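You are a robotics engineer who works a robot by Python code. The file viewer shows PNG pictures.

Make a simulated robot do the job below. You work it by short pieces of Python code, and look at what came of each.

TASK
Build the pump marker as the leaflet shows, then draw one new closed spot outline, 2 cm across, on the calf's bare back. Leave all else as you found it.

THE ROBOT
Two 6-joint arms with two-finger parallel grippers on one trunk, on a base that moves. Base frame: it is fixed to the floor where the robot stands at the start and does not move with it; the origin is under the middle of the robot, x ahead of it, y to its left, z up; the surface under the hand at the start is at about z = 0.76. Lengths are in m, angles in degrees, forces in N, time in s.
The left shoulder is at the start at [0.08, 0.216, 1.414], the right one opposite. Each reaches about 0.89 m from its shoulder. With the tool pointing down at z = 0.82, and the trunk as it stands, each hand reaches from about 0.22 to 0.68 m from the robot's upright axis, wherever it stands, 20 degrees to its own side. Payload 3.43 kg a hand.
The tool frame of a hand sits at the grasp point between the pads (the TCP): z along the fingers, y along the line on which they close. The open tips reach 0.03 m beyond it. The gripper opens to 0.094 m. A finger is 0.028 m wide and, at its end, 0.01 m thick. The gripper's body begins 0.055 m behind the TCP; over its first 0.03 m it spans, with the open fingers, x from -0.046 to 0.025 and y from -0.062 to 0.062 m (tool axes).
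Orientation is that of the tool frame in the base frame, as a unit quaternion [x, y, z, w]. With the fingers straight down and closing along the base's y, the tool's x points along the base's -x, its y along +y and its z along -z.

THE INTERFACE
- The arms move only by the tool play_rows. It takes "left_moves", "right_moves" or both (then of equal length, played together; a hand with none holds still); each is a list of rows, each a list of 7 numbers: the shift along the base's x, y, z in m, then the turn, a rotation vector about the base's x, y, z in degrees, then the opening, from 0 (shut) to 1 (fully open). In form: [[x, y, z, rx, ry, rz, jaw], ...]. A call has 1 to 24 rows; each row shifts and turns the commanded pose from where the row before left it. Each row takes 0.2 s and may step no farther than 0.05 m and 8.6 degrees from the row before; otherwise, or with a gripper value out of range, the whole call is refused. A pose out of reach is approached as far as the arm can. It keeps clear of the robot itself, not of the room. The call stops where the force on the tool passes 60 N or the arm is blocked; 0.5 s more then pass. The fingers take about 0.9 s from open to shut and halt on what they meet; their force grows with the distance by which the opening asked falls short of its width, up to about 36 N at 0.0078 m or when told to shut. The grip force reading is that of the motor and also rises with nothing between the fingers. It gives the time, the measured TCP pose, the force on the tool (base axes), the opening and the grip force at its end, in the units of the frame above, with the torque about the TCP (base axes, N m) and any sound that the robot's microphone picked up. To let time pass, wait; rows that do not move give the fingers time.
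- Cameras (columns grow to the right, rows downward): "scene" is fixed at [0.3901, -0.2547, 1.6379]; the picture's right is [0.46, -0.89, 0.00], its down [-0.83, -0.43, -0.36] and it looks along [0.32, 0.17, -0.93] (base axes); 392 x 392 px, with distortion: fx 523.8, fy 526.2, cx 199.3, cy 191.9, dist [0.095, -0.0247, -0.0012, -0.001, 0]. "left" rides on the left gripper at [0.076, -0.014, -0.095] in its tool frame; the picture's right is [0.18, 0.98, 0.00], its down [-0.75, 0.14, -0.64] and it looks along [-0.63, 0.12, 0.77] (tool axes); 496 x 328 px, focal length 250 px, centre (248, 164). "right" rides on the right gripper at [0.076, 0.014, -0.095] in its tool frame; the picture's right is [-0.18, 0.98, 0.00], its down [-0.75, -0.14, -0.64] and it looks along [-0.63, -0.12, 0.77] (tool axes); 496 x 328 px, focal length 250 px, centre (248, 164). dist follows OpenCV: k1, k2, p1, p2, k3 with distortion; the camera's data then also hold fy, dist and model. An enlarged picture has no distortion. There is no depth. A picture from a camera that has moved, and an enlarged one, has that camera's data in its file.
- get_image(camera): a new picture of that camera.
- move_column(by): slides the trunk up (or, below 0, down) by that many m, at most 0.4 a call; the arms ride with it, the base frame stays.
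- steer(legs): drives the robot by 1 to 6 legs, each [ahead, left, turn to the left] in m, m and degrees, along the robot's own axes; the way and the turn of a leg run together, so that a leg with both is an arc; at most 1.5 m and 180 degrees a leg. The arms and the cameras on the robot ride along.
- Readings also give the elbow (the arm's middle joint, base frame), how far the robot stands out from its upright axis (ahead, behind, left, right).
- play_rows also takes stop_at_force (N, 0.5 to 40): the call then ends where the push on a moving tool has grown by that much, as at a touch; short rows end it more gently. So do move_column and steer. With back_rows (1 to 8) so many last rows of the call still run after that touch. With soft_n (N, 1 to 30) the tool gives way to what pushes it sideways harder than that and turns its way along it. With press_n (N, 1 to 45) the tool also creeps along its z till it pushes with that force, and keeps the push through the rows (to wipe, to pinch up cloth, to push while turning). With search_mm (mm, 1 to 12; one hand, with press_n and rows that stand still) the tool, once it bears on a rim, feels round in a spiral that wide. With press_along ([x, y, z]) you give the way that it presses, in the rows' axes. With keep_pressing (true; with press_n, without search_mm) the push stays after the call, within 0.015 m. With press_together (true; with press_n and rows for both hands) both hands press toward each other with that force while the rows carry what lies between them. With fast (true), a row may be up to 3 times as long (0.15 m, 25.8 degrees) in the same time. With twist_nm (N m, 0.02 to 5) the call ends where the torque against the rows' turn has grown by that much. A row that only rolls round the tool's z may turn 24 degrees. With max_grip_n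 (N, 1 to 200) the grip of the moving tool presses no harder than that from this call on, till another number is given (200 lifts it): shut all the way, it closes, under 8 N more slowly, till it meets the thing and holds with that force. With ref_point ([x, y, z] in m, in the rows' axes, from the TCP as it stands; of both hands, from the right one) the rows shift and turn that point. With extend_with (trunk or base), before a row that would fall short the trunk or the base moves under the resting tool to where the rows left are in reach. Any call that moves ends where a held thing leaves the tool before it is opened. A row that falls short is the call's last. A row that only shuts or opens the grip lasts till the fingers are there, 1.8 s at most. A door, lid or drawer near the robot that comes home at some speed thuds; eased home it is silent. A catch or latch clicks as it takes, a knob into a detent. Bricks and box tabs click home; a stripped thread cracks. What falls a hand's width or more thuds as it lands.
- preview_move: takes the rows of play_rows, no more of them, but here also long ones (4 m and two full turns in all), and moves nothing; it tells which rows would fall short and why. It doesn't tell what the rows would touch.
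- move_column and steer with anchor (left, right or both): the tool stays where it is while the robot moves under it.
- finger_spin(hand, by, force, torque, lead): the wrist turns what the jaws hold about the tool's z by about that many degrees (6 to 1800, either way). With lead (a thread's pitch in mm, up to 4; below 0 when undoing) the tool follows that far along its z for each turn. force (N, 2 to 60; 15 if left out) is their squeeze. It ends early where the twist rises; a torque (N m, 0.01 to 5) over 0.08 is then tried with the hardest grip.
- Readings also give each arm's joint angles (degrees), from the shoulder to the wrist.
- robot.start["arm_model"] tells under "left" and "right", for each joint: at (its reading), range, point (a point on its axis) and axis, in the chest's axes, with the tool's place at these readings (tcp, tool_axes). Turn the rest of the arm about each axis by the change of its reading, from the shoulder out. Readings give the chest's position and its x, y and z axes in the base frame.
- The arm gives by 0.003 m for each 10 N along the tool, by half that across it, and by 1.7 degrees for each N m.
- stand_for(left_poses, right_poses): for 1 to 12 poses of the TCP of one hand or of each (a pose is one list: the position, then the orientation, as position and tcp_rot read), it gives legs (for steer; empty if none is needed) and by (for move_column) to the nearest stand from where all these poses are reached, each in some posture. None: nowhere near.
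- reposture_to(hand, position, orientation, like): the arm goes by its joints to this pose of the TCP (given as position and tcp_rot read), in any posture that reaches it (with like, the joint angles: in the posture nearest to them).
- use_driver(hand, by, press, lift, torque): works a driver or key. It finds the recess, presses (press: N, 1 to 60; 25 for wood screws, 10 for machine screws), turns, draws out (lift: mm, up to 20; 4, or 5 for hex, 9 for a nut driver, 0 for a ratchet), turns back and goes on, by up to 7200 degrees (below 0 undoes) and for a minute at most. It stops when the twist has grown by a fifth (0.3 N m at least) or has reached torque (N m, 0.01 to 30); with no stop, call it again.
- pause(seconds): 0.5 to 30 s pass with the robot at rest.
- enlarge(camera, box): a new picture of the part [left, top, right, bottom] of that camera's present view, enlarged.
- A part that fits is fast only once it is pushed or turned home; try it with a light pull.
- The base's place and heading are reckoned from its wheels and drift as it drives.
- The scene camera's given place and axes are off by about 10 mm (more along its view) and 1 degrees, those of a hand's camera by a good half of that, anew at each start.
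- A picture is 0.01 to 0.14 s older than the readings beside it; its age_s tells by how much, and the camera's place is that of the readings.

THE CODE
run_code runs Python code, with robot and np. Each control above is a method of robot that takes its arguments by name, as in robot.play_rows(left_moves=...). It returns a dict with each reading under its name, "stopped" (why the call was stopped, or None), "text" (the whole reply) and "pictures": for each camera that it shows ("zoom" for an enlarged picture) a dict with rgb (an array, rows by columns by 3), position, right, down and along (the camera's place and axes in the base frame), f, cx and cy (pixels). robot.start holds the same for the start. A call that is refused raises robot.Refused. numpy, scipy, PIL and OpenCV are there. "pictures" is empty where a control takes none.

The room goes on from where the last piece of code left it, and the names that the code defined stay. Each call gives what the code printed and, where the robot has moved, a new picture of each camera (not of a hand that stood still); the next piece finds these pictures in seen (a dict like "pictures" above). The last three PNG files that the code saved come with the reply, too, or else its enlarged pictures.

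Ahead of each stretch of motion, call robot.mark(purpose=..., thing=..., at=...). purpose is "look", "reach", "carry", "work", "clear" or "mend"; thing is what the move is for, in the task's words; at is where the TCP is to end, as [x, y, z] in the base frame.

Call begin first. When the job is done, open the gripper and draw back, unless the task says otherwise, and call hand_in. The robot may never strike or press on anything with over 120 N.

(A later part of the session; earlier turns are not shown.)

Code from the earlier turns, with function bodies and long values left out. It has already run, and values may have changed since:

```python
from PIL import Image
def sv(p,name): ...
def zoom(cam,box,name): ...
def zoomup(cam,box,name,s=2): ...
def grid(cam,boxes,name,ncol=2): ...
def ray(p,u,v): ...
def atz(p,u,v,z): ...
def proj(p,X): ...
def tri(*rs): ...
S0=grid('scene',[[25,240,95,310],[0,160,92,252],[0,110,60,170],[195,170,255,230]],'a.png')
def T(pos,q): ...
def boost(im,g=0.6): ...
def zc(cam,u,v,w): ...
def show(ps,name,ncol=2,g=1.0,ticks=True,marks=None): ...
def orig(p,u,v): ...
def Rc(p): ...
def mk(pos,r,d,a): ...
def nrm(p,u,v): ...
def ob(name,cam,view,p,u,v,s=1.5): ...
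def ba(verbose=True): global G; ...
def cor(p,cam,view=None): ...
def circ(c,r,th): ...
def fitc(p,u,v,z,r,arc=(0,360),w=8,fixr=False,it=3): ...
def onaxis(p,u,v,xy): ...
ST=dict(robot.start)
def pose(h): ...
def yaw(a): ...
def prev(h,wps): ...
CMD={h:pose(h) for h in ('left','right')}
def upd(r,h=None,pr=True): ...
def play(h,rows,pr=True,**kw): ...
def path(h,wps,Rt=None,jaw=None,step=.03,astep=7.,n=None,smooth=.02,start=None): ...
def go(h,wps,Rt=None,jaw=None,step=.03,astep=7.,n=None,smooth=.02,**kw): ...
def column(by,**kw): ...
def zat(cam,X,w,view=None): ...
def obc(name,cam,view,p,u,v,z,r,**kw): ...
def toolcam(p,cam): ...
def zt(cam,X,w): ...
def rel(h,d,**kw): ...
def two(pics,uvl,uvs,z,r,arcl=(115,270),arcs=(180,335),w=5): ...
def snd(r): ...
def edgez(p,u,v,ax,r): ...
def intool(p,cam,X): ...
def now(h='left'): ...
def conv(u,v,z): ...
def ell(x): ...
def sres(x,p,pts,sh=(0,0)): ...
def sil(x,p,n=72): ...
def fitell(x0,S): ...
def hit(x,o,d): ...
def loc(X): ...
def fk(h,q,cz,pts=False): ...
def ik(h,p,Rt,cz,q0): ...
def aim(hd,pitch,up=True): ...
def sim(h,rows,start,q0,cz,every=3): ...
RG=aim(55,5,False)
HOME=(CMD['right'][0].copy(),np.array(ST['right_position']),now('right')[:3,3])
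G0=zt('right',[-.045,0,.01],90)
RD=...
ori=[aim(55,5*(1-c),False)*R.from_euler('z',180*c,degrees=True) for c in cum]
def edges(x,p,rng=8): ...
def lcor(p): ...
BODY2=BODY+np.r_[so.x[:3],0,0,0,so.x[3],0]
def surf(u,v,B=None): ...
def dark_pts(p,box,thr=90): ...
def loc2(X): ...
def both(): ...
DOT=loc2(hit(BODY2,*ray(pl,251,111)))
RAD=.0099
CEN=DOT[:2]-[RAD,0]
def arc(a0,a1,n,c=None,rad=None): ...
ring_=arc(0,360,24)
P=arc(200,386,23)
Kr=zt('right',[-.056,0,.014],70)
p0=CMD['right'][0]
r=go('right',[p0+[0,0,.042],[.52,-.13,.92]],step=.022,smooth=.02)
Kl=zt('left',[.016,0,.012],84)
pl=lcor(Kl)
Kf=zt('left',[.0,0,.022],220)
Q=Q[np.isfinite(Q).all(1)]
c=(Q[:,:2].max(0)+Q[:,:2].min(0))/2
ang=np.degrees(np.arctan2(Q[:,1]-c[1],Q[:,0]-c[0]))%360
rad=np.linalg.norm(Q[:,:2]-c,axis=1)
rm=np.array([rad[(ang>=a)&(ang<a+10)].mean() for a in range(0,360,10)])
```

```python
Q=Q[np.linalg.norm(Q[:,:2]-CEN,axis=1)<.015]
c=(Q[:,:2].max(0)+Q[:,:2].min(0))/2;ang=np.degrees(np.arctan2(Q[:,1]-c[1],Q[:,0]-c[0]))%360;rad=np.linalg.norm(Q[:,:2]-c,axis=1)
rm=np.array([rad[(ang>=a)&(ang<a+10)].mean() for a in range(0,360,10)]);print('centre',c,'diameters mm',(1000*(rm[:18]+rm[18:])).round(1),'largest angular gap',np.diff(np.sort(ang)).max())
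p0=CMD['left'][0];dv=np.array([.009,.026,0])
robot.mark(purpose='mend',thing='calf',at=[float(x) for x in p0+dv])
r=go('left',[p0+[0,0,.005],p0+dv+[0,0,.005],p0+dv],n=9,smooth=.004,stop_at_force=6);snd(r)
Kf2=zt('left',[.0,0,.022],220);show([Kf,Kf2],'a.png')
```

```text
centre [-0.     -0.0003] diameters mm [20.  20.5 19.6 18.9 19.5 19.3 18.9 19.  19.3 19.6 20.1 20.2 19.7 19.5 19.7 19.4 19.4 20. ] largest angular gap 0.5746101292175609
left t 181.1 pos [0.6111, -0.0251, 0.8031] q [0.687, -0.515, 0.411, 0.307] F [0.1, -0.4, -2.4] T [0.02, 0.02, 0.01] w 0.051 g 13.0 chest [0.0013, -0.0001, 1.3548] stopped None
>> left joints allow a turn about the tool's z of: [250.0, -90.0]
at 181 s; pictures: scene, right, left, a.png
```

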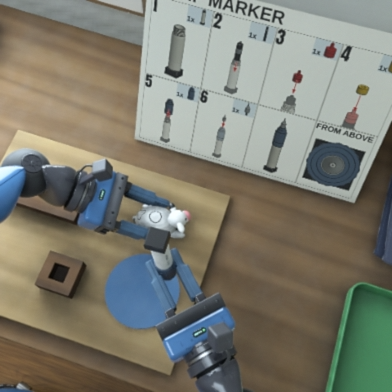

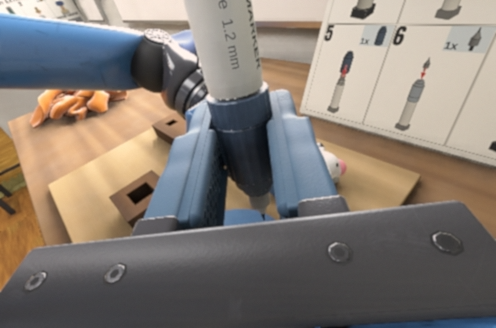

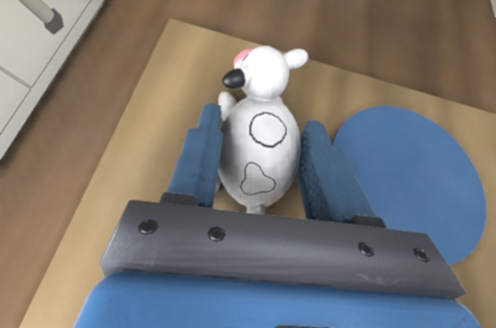

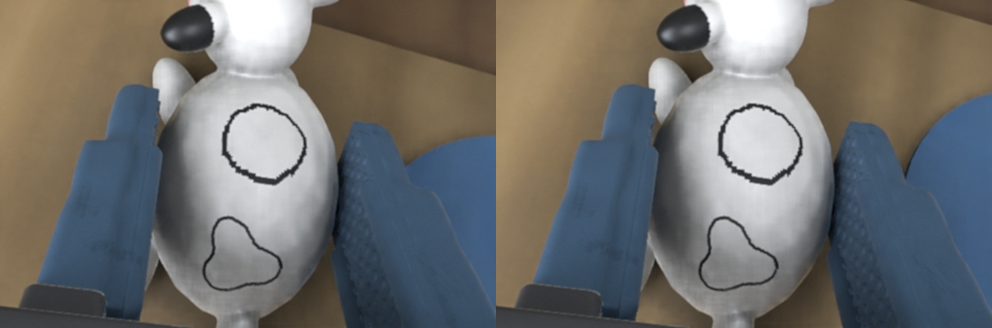

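```python
r=play('left',[[0,0,-.0007,0,0,0,0]]*2)
robot.mark(purpose='clear',thing='calf',at=[.645,.04,.97])
r=play('left',[[0,0,0,0,0,0,.78]]);snd(r)
p0=CMD['left'][0]
r=go('left',[p0+[-.002,.008,.06],[.645,.04,.97]],smooth=.03);snd(r)
robot.mark(purpose='carry',thing='pump marker',at=[float(x) for x in HOME[0]])
H0=np.mean(HOME,0);CMD['right']=((np.array(ST['right_position'])+CMD['right'][0])/2,RD)
rows=path('right',[[.465,-.06,.945],H0+[-.002,-.004,.058],H0+[0,0,.034]],n=24,smooth=.025)
for i,x in enumerate(rows): x[3:6]=(ori[23-i]*ori[24-i].inv()).as_rotvec(degrees=True)
r=play('right',rows);snd(r);print(now('right')[:3,3],H0)
G2=zt('right',[-.045,0,.01],90);Gs=zat('scene',[.4635,.052,.80],70);Gn=zat('scene',[.4635,.0535,.96],40)
show([G0,G2,Gs,Gn],'a.png',g=.7,marks=[None,None,None,proj(cor(Gn,'scene'),[.4632,.0535,.9425+.034])])
```

```text
left t 181.8 pos [0.6108, -0.0251, 0.803] q [0.686, -0.514, 0.412, 0.308] F [0.4, -0.6, 2.3] T [0.0, 0.01, -0.02] w 0.051 g 13.7 chest [0.0007, 0.0003, 1.3548] stopped None
left t 183.4 pos [0.6112, -0.0252, 0.8028] q [0.687, -0.514, 0.411, 0.307] F [0.3, -0.3, 0.4] T [0.06, 0.03, -0.02] w 0.0728 g 0.1 chest [0.0012, 0.0006, 1.3548] stopped None
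>> left joints allow a turn about the tool's z of: [250.0, -90.0]
left t 185.7 pos [0.6448, 0.0403, 0.9719] q [0.687, -0.514, 0.411, 0.307] F [-0.6, 0.1, 0.5] T [0.01, 0.0, 0.01] w 0.0728 g 0.0 chest [0.0012, 0.0005, 1.3547] stopped None
>> left joints allow a turn about the tool's z of: [280.0, -60.0]
right t 191.0 pos [0.4536, 0.0427, 0.9187] q [-0.34, 0.655, 0.314, 0.597] F [0.9, -0.2, -1.0] T [-0.03, 0.01, 0.01] w 0.0265 g 36.0 chest [0.0012, 0.0006, 1.3548] stopped None
>> right joints allow a turn about the tool's z of: [260.0, -80.0]
[0.4537 0.0434 0.9185] [0.4535 0.0437 0.8844]
at 191 s; pictures: scene, right, left, a.png
```

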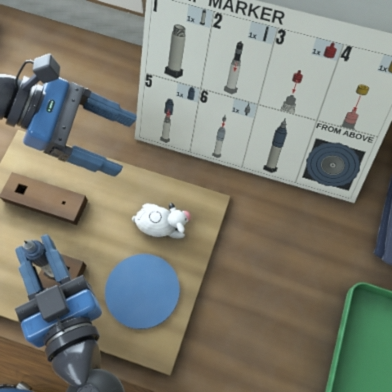

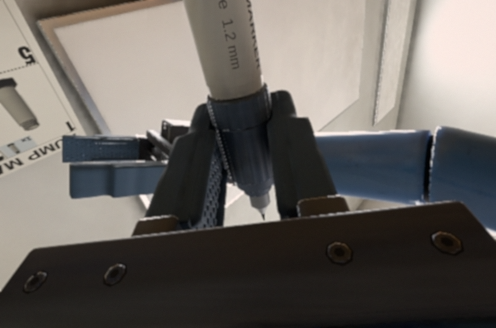

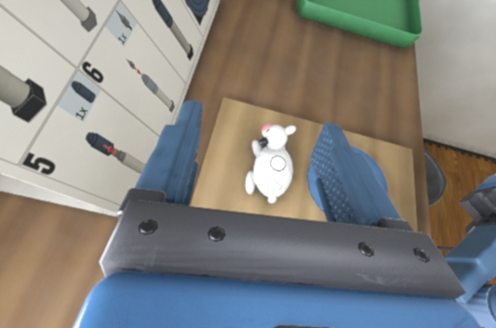

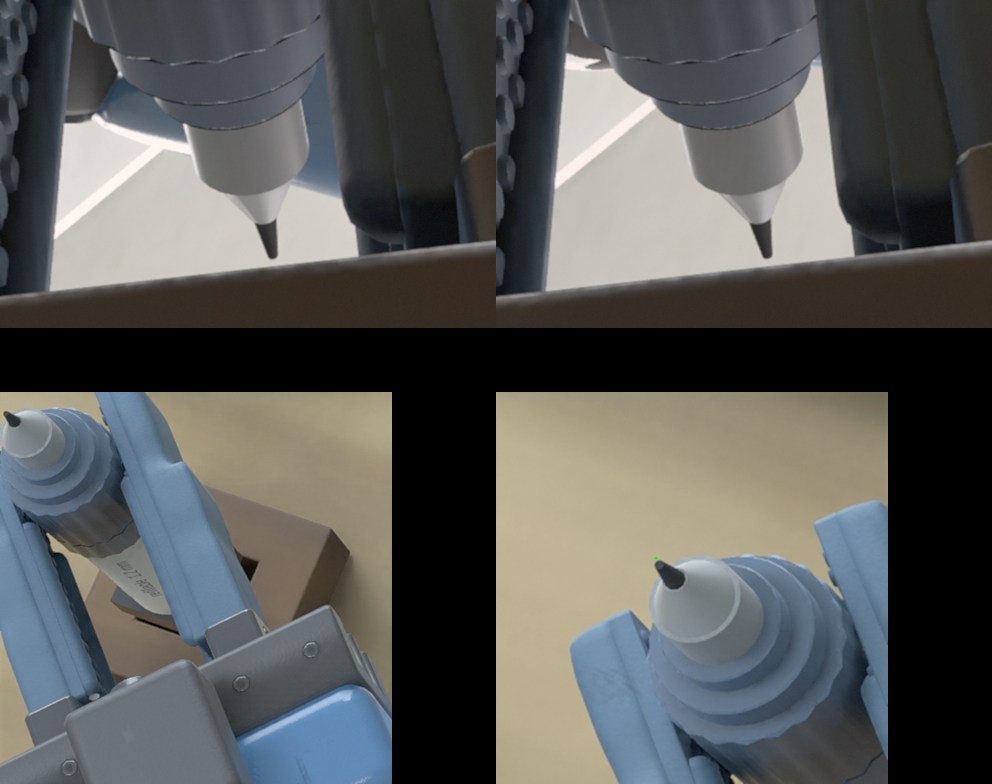

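```python
Gf=zat('scene',[.452,.056,.803],22);pg=cor(Gf,'scene');s0_=cor(S0[0],'scene')
PK=np.array([atz(s0_,*q,.7943) for q in [(252,153),(213,241),(126,211)]]);print(PK,np.degrees(np.arctan2(*(PK[2]-PK[1])[1::-1])))
Gl=zc('left',466,250,60)
show([Gf],'a.png',ncol=1,g=.55,marks=[proj(pg,np.r_[PK,PK+[0,0,.008],PK+[0,0,.022]])])
im=Image.open('a.png');im.resize((im.width*2,im.height*2),Image.BICUBIC).save('a.png')
```

```text
[[0.4797 0.0425 0.7943]
 [0.4525 0.0382 0.7943]
 [0.448  0.0655 0.7943]] 99.20808480106622
at 191 s; pictures: a.png
```

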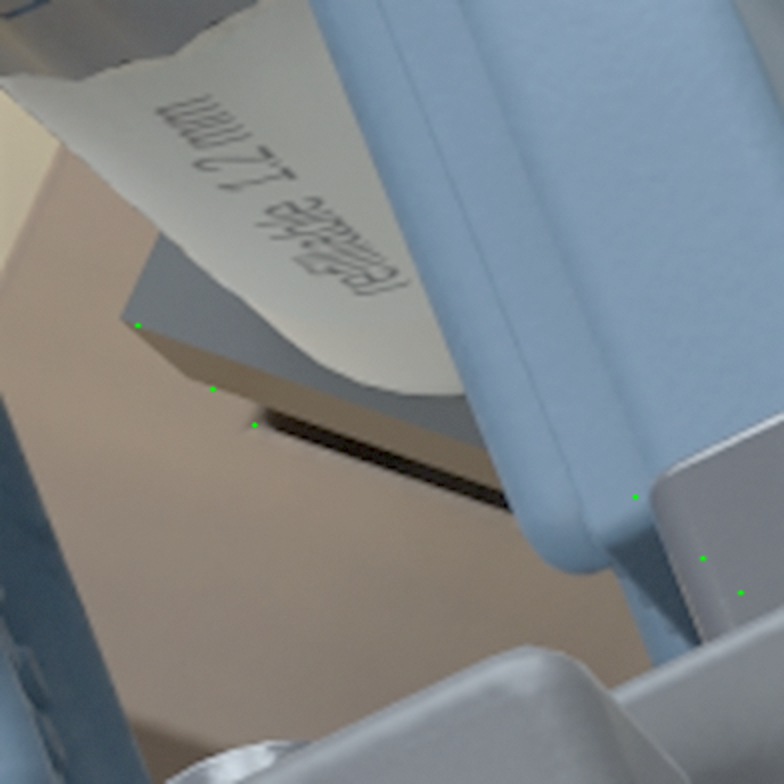

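```python
r=play('right',[[.0006,0,-.002,0,0,0,0]]+[[0,0,-.002,0,0,0,0]]*5+[[0,0,-.003,0,0,0,0]]*6+[[0,0,-.0015,0,0,0,0]]*5,stop_at_force=3);snd(r);print(H0)
show([zat('scene',[.4635,.052,.80],70)],'a.png',ncol=1,g=.7)
```

```text
right t 195.1 pos [0.4553, 0.0429, 0.8848] q [-0.34, 0.654, 0.314, 0.598] F [0.4, 0.7, 3.2] T [-0.01, 0.01, -0.02] w 0.0265 g 35.4 chest [0.001, 0.0007, 1.3547] stopped stopped in row 17 (right hand): the force on the tool changed by as much as was asked; the commanded pose now lies on the row's line, as far along as the tool got
>> right joints allow a turn about the tool's z of: [270.0, -70.0]
>> stopped in row 17 (right hand): the force on the tool changed by as much as was asked; the commanded pose now lies on the row's line, as far along as the tool got
[0.4535 0.0437 0.8844]
at 195 s; pictures: scene, right, a.png
```

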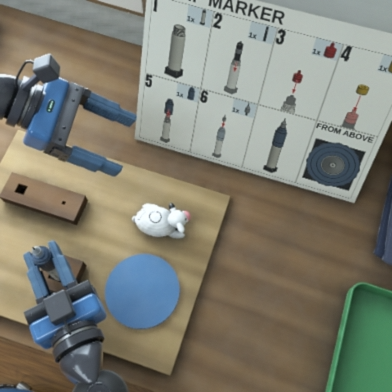

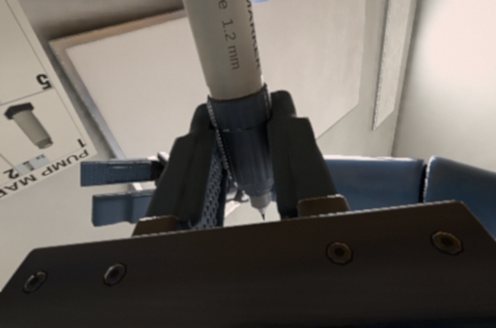

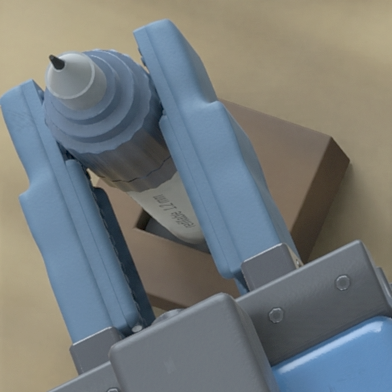

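```python
p0=CMD['right'][0];end=p0-RG.apply([0,0,.075])+[0.005,-.035,.05]
robot.mark(purpose='clear',thing='pump marker',at=[float(x) for x in end])
r=play('right',[[0,0,.0007,0,0,0,.55]]);snd(r)
rows=path('right',[p0-RG.apply([0,0,.068]),end],smooth=.02,step=.022)
pv=robot.preview_move(right_moves=[[float(x) for x in w] for w in rows])['text'];print(pv)
if 'every row' in pv: r=play('right',rows);snd(r)
Fin=[zc('scene',160,220,66),zc('scene',55,268,75),robot.start['pictures']['scene'],robot.get_image(camera='scene')['pictures']['scene']]
show(Fin,'a.png')
```

```text
right t 195.8 pos [0.4543, 0.0438, 0.8858] q [-0.34, 0.654, 0.314, 0.598] F [-0.5, -0.1, 0.4] T [0.04, 0.01, -0.03] w 0.0513 g 0.1 chest [0.0011, 0.0006, 1.3547] stopped None
>> right joints allow a turn about the tool's z of: [270.0, -70.0]
every row is in reach
right t 197.8 pos [0.4155, -0.0531, 0.9411] q [-0.34, 0.654, 0.314, 0.598] F [0.8, -0.8, -0.3] T [-0.01, -0.01, 0.0] w 0.0513 g 0.1 chest [0.001, 0.0006, 1.3548] stopped None
>> right joints allow a turn about the tool's z of: [260.0, -80.0]
at 198 s; pictures: scene, right, a.png
```

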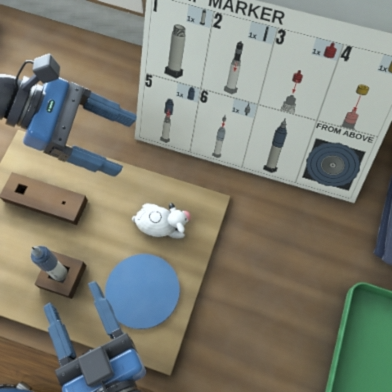

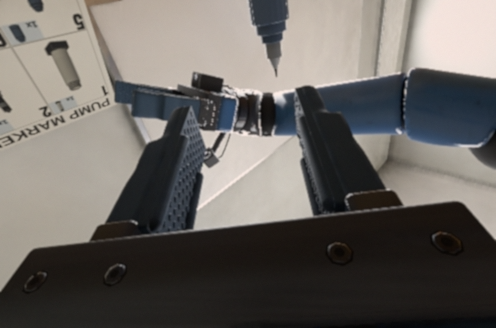

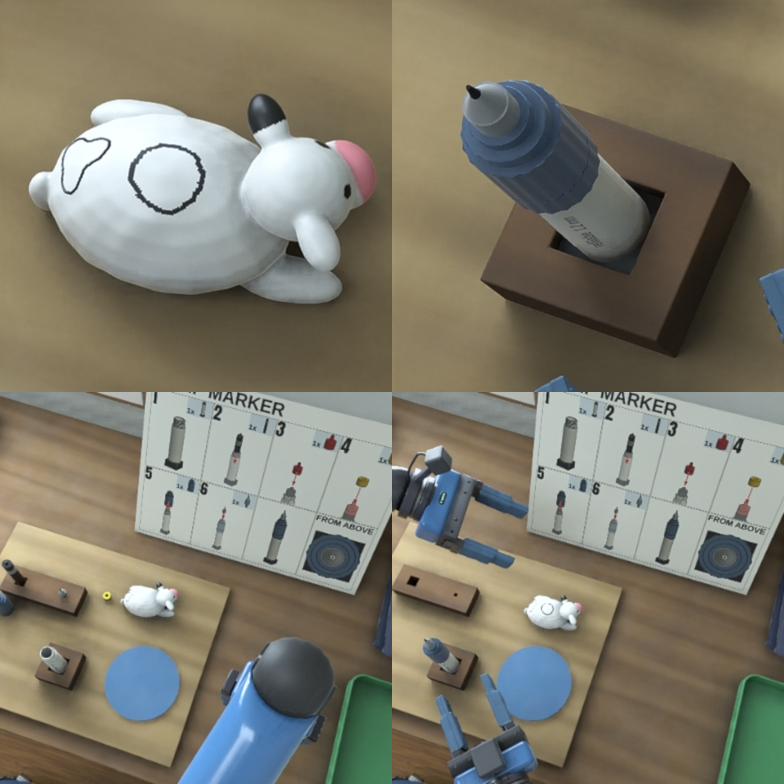

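Request:
hand_in()

```text
Handed in.
```

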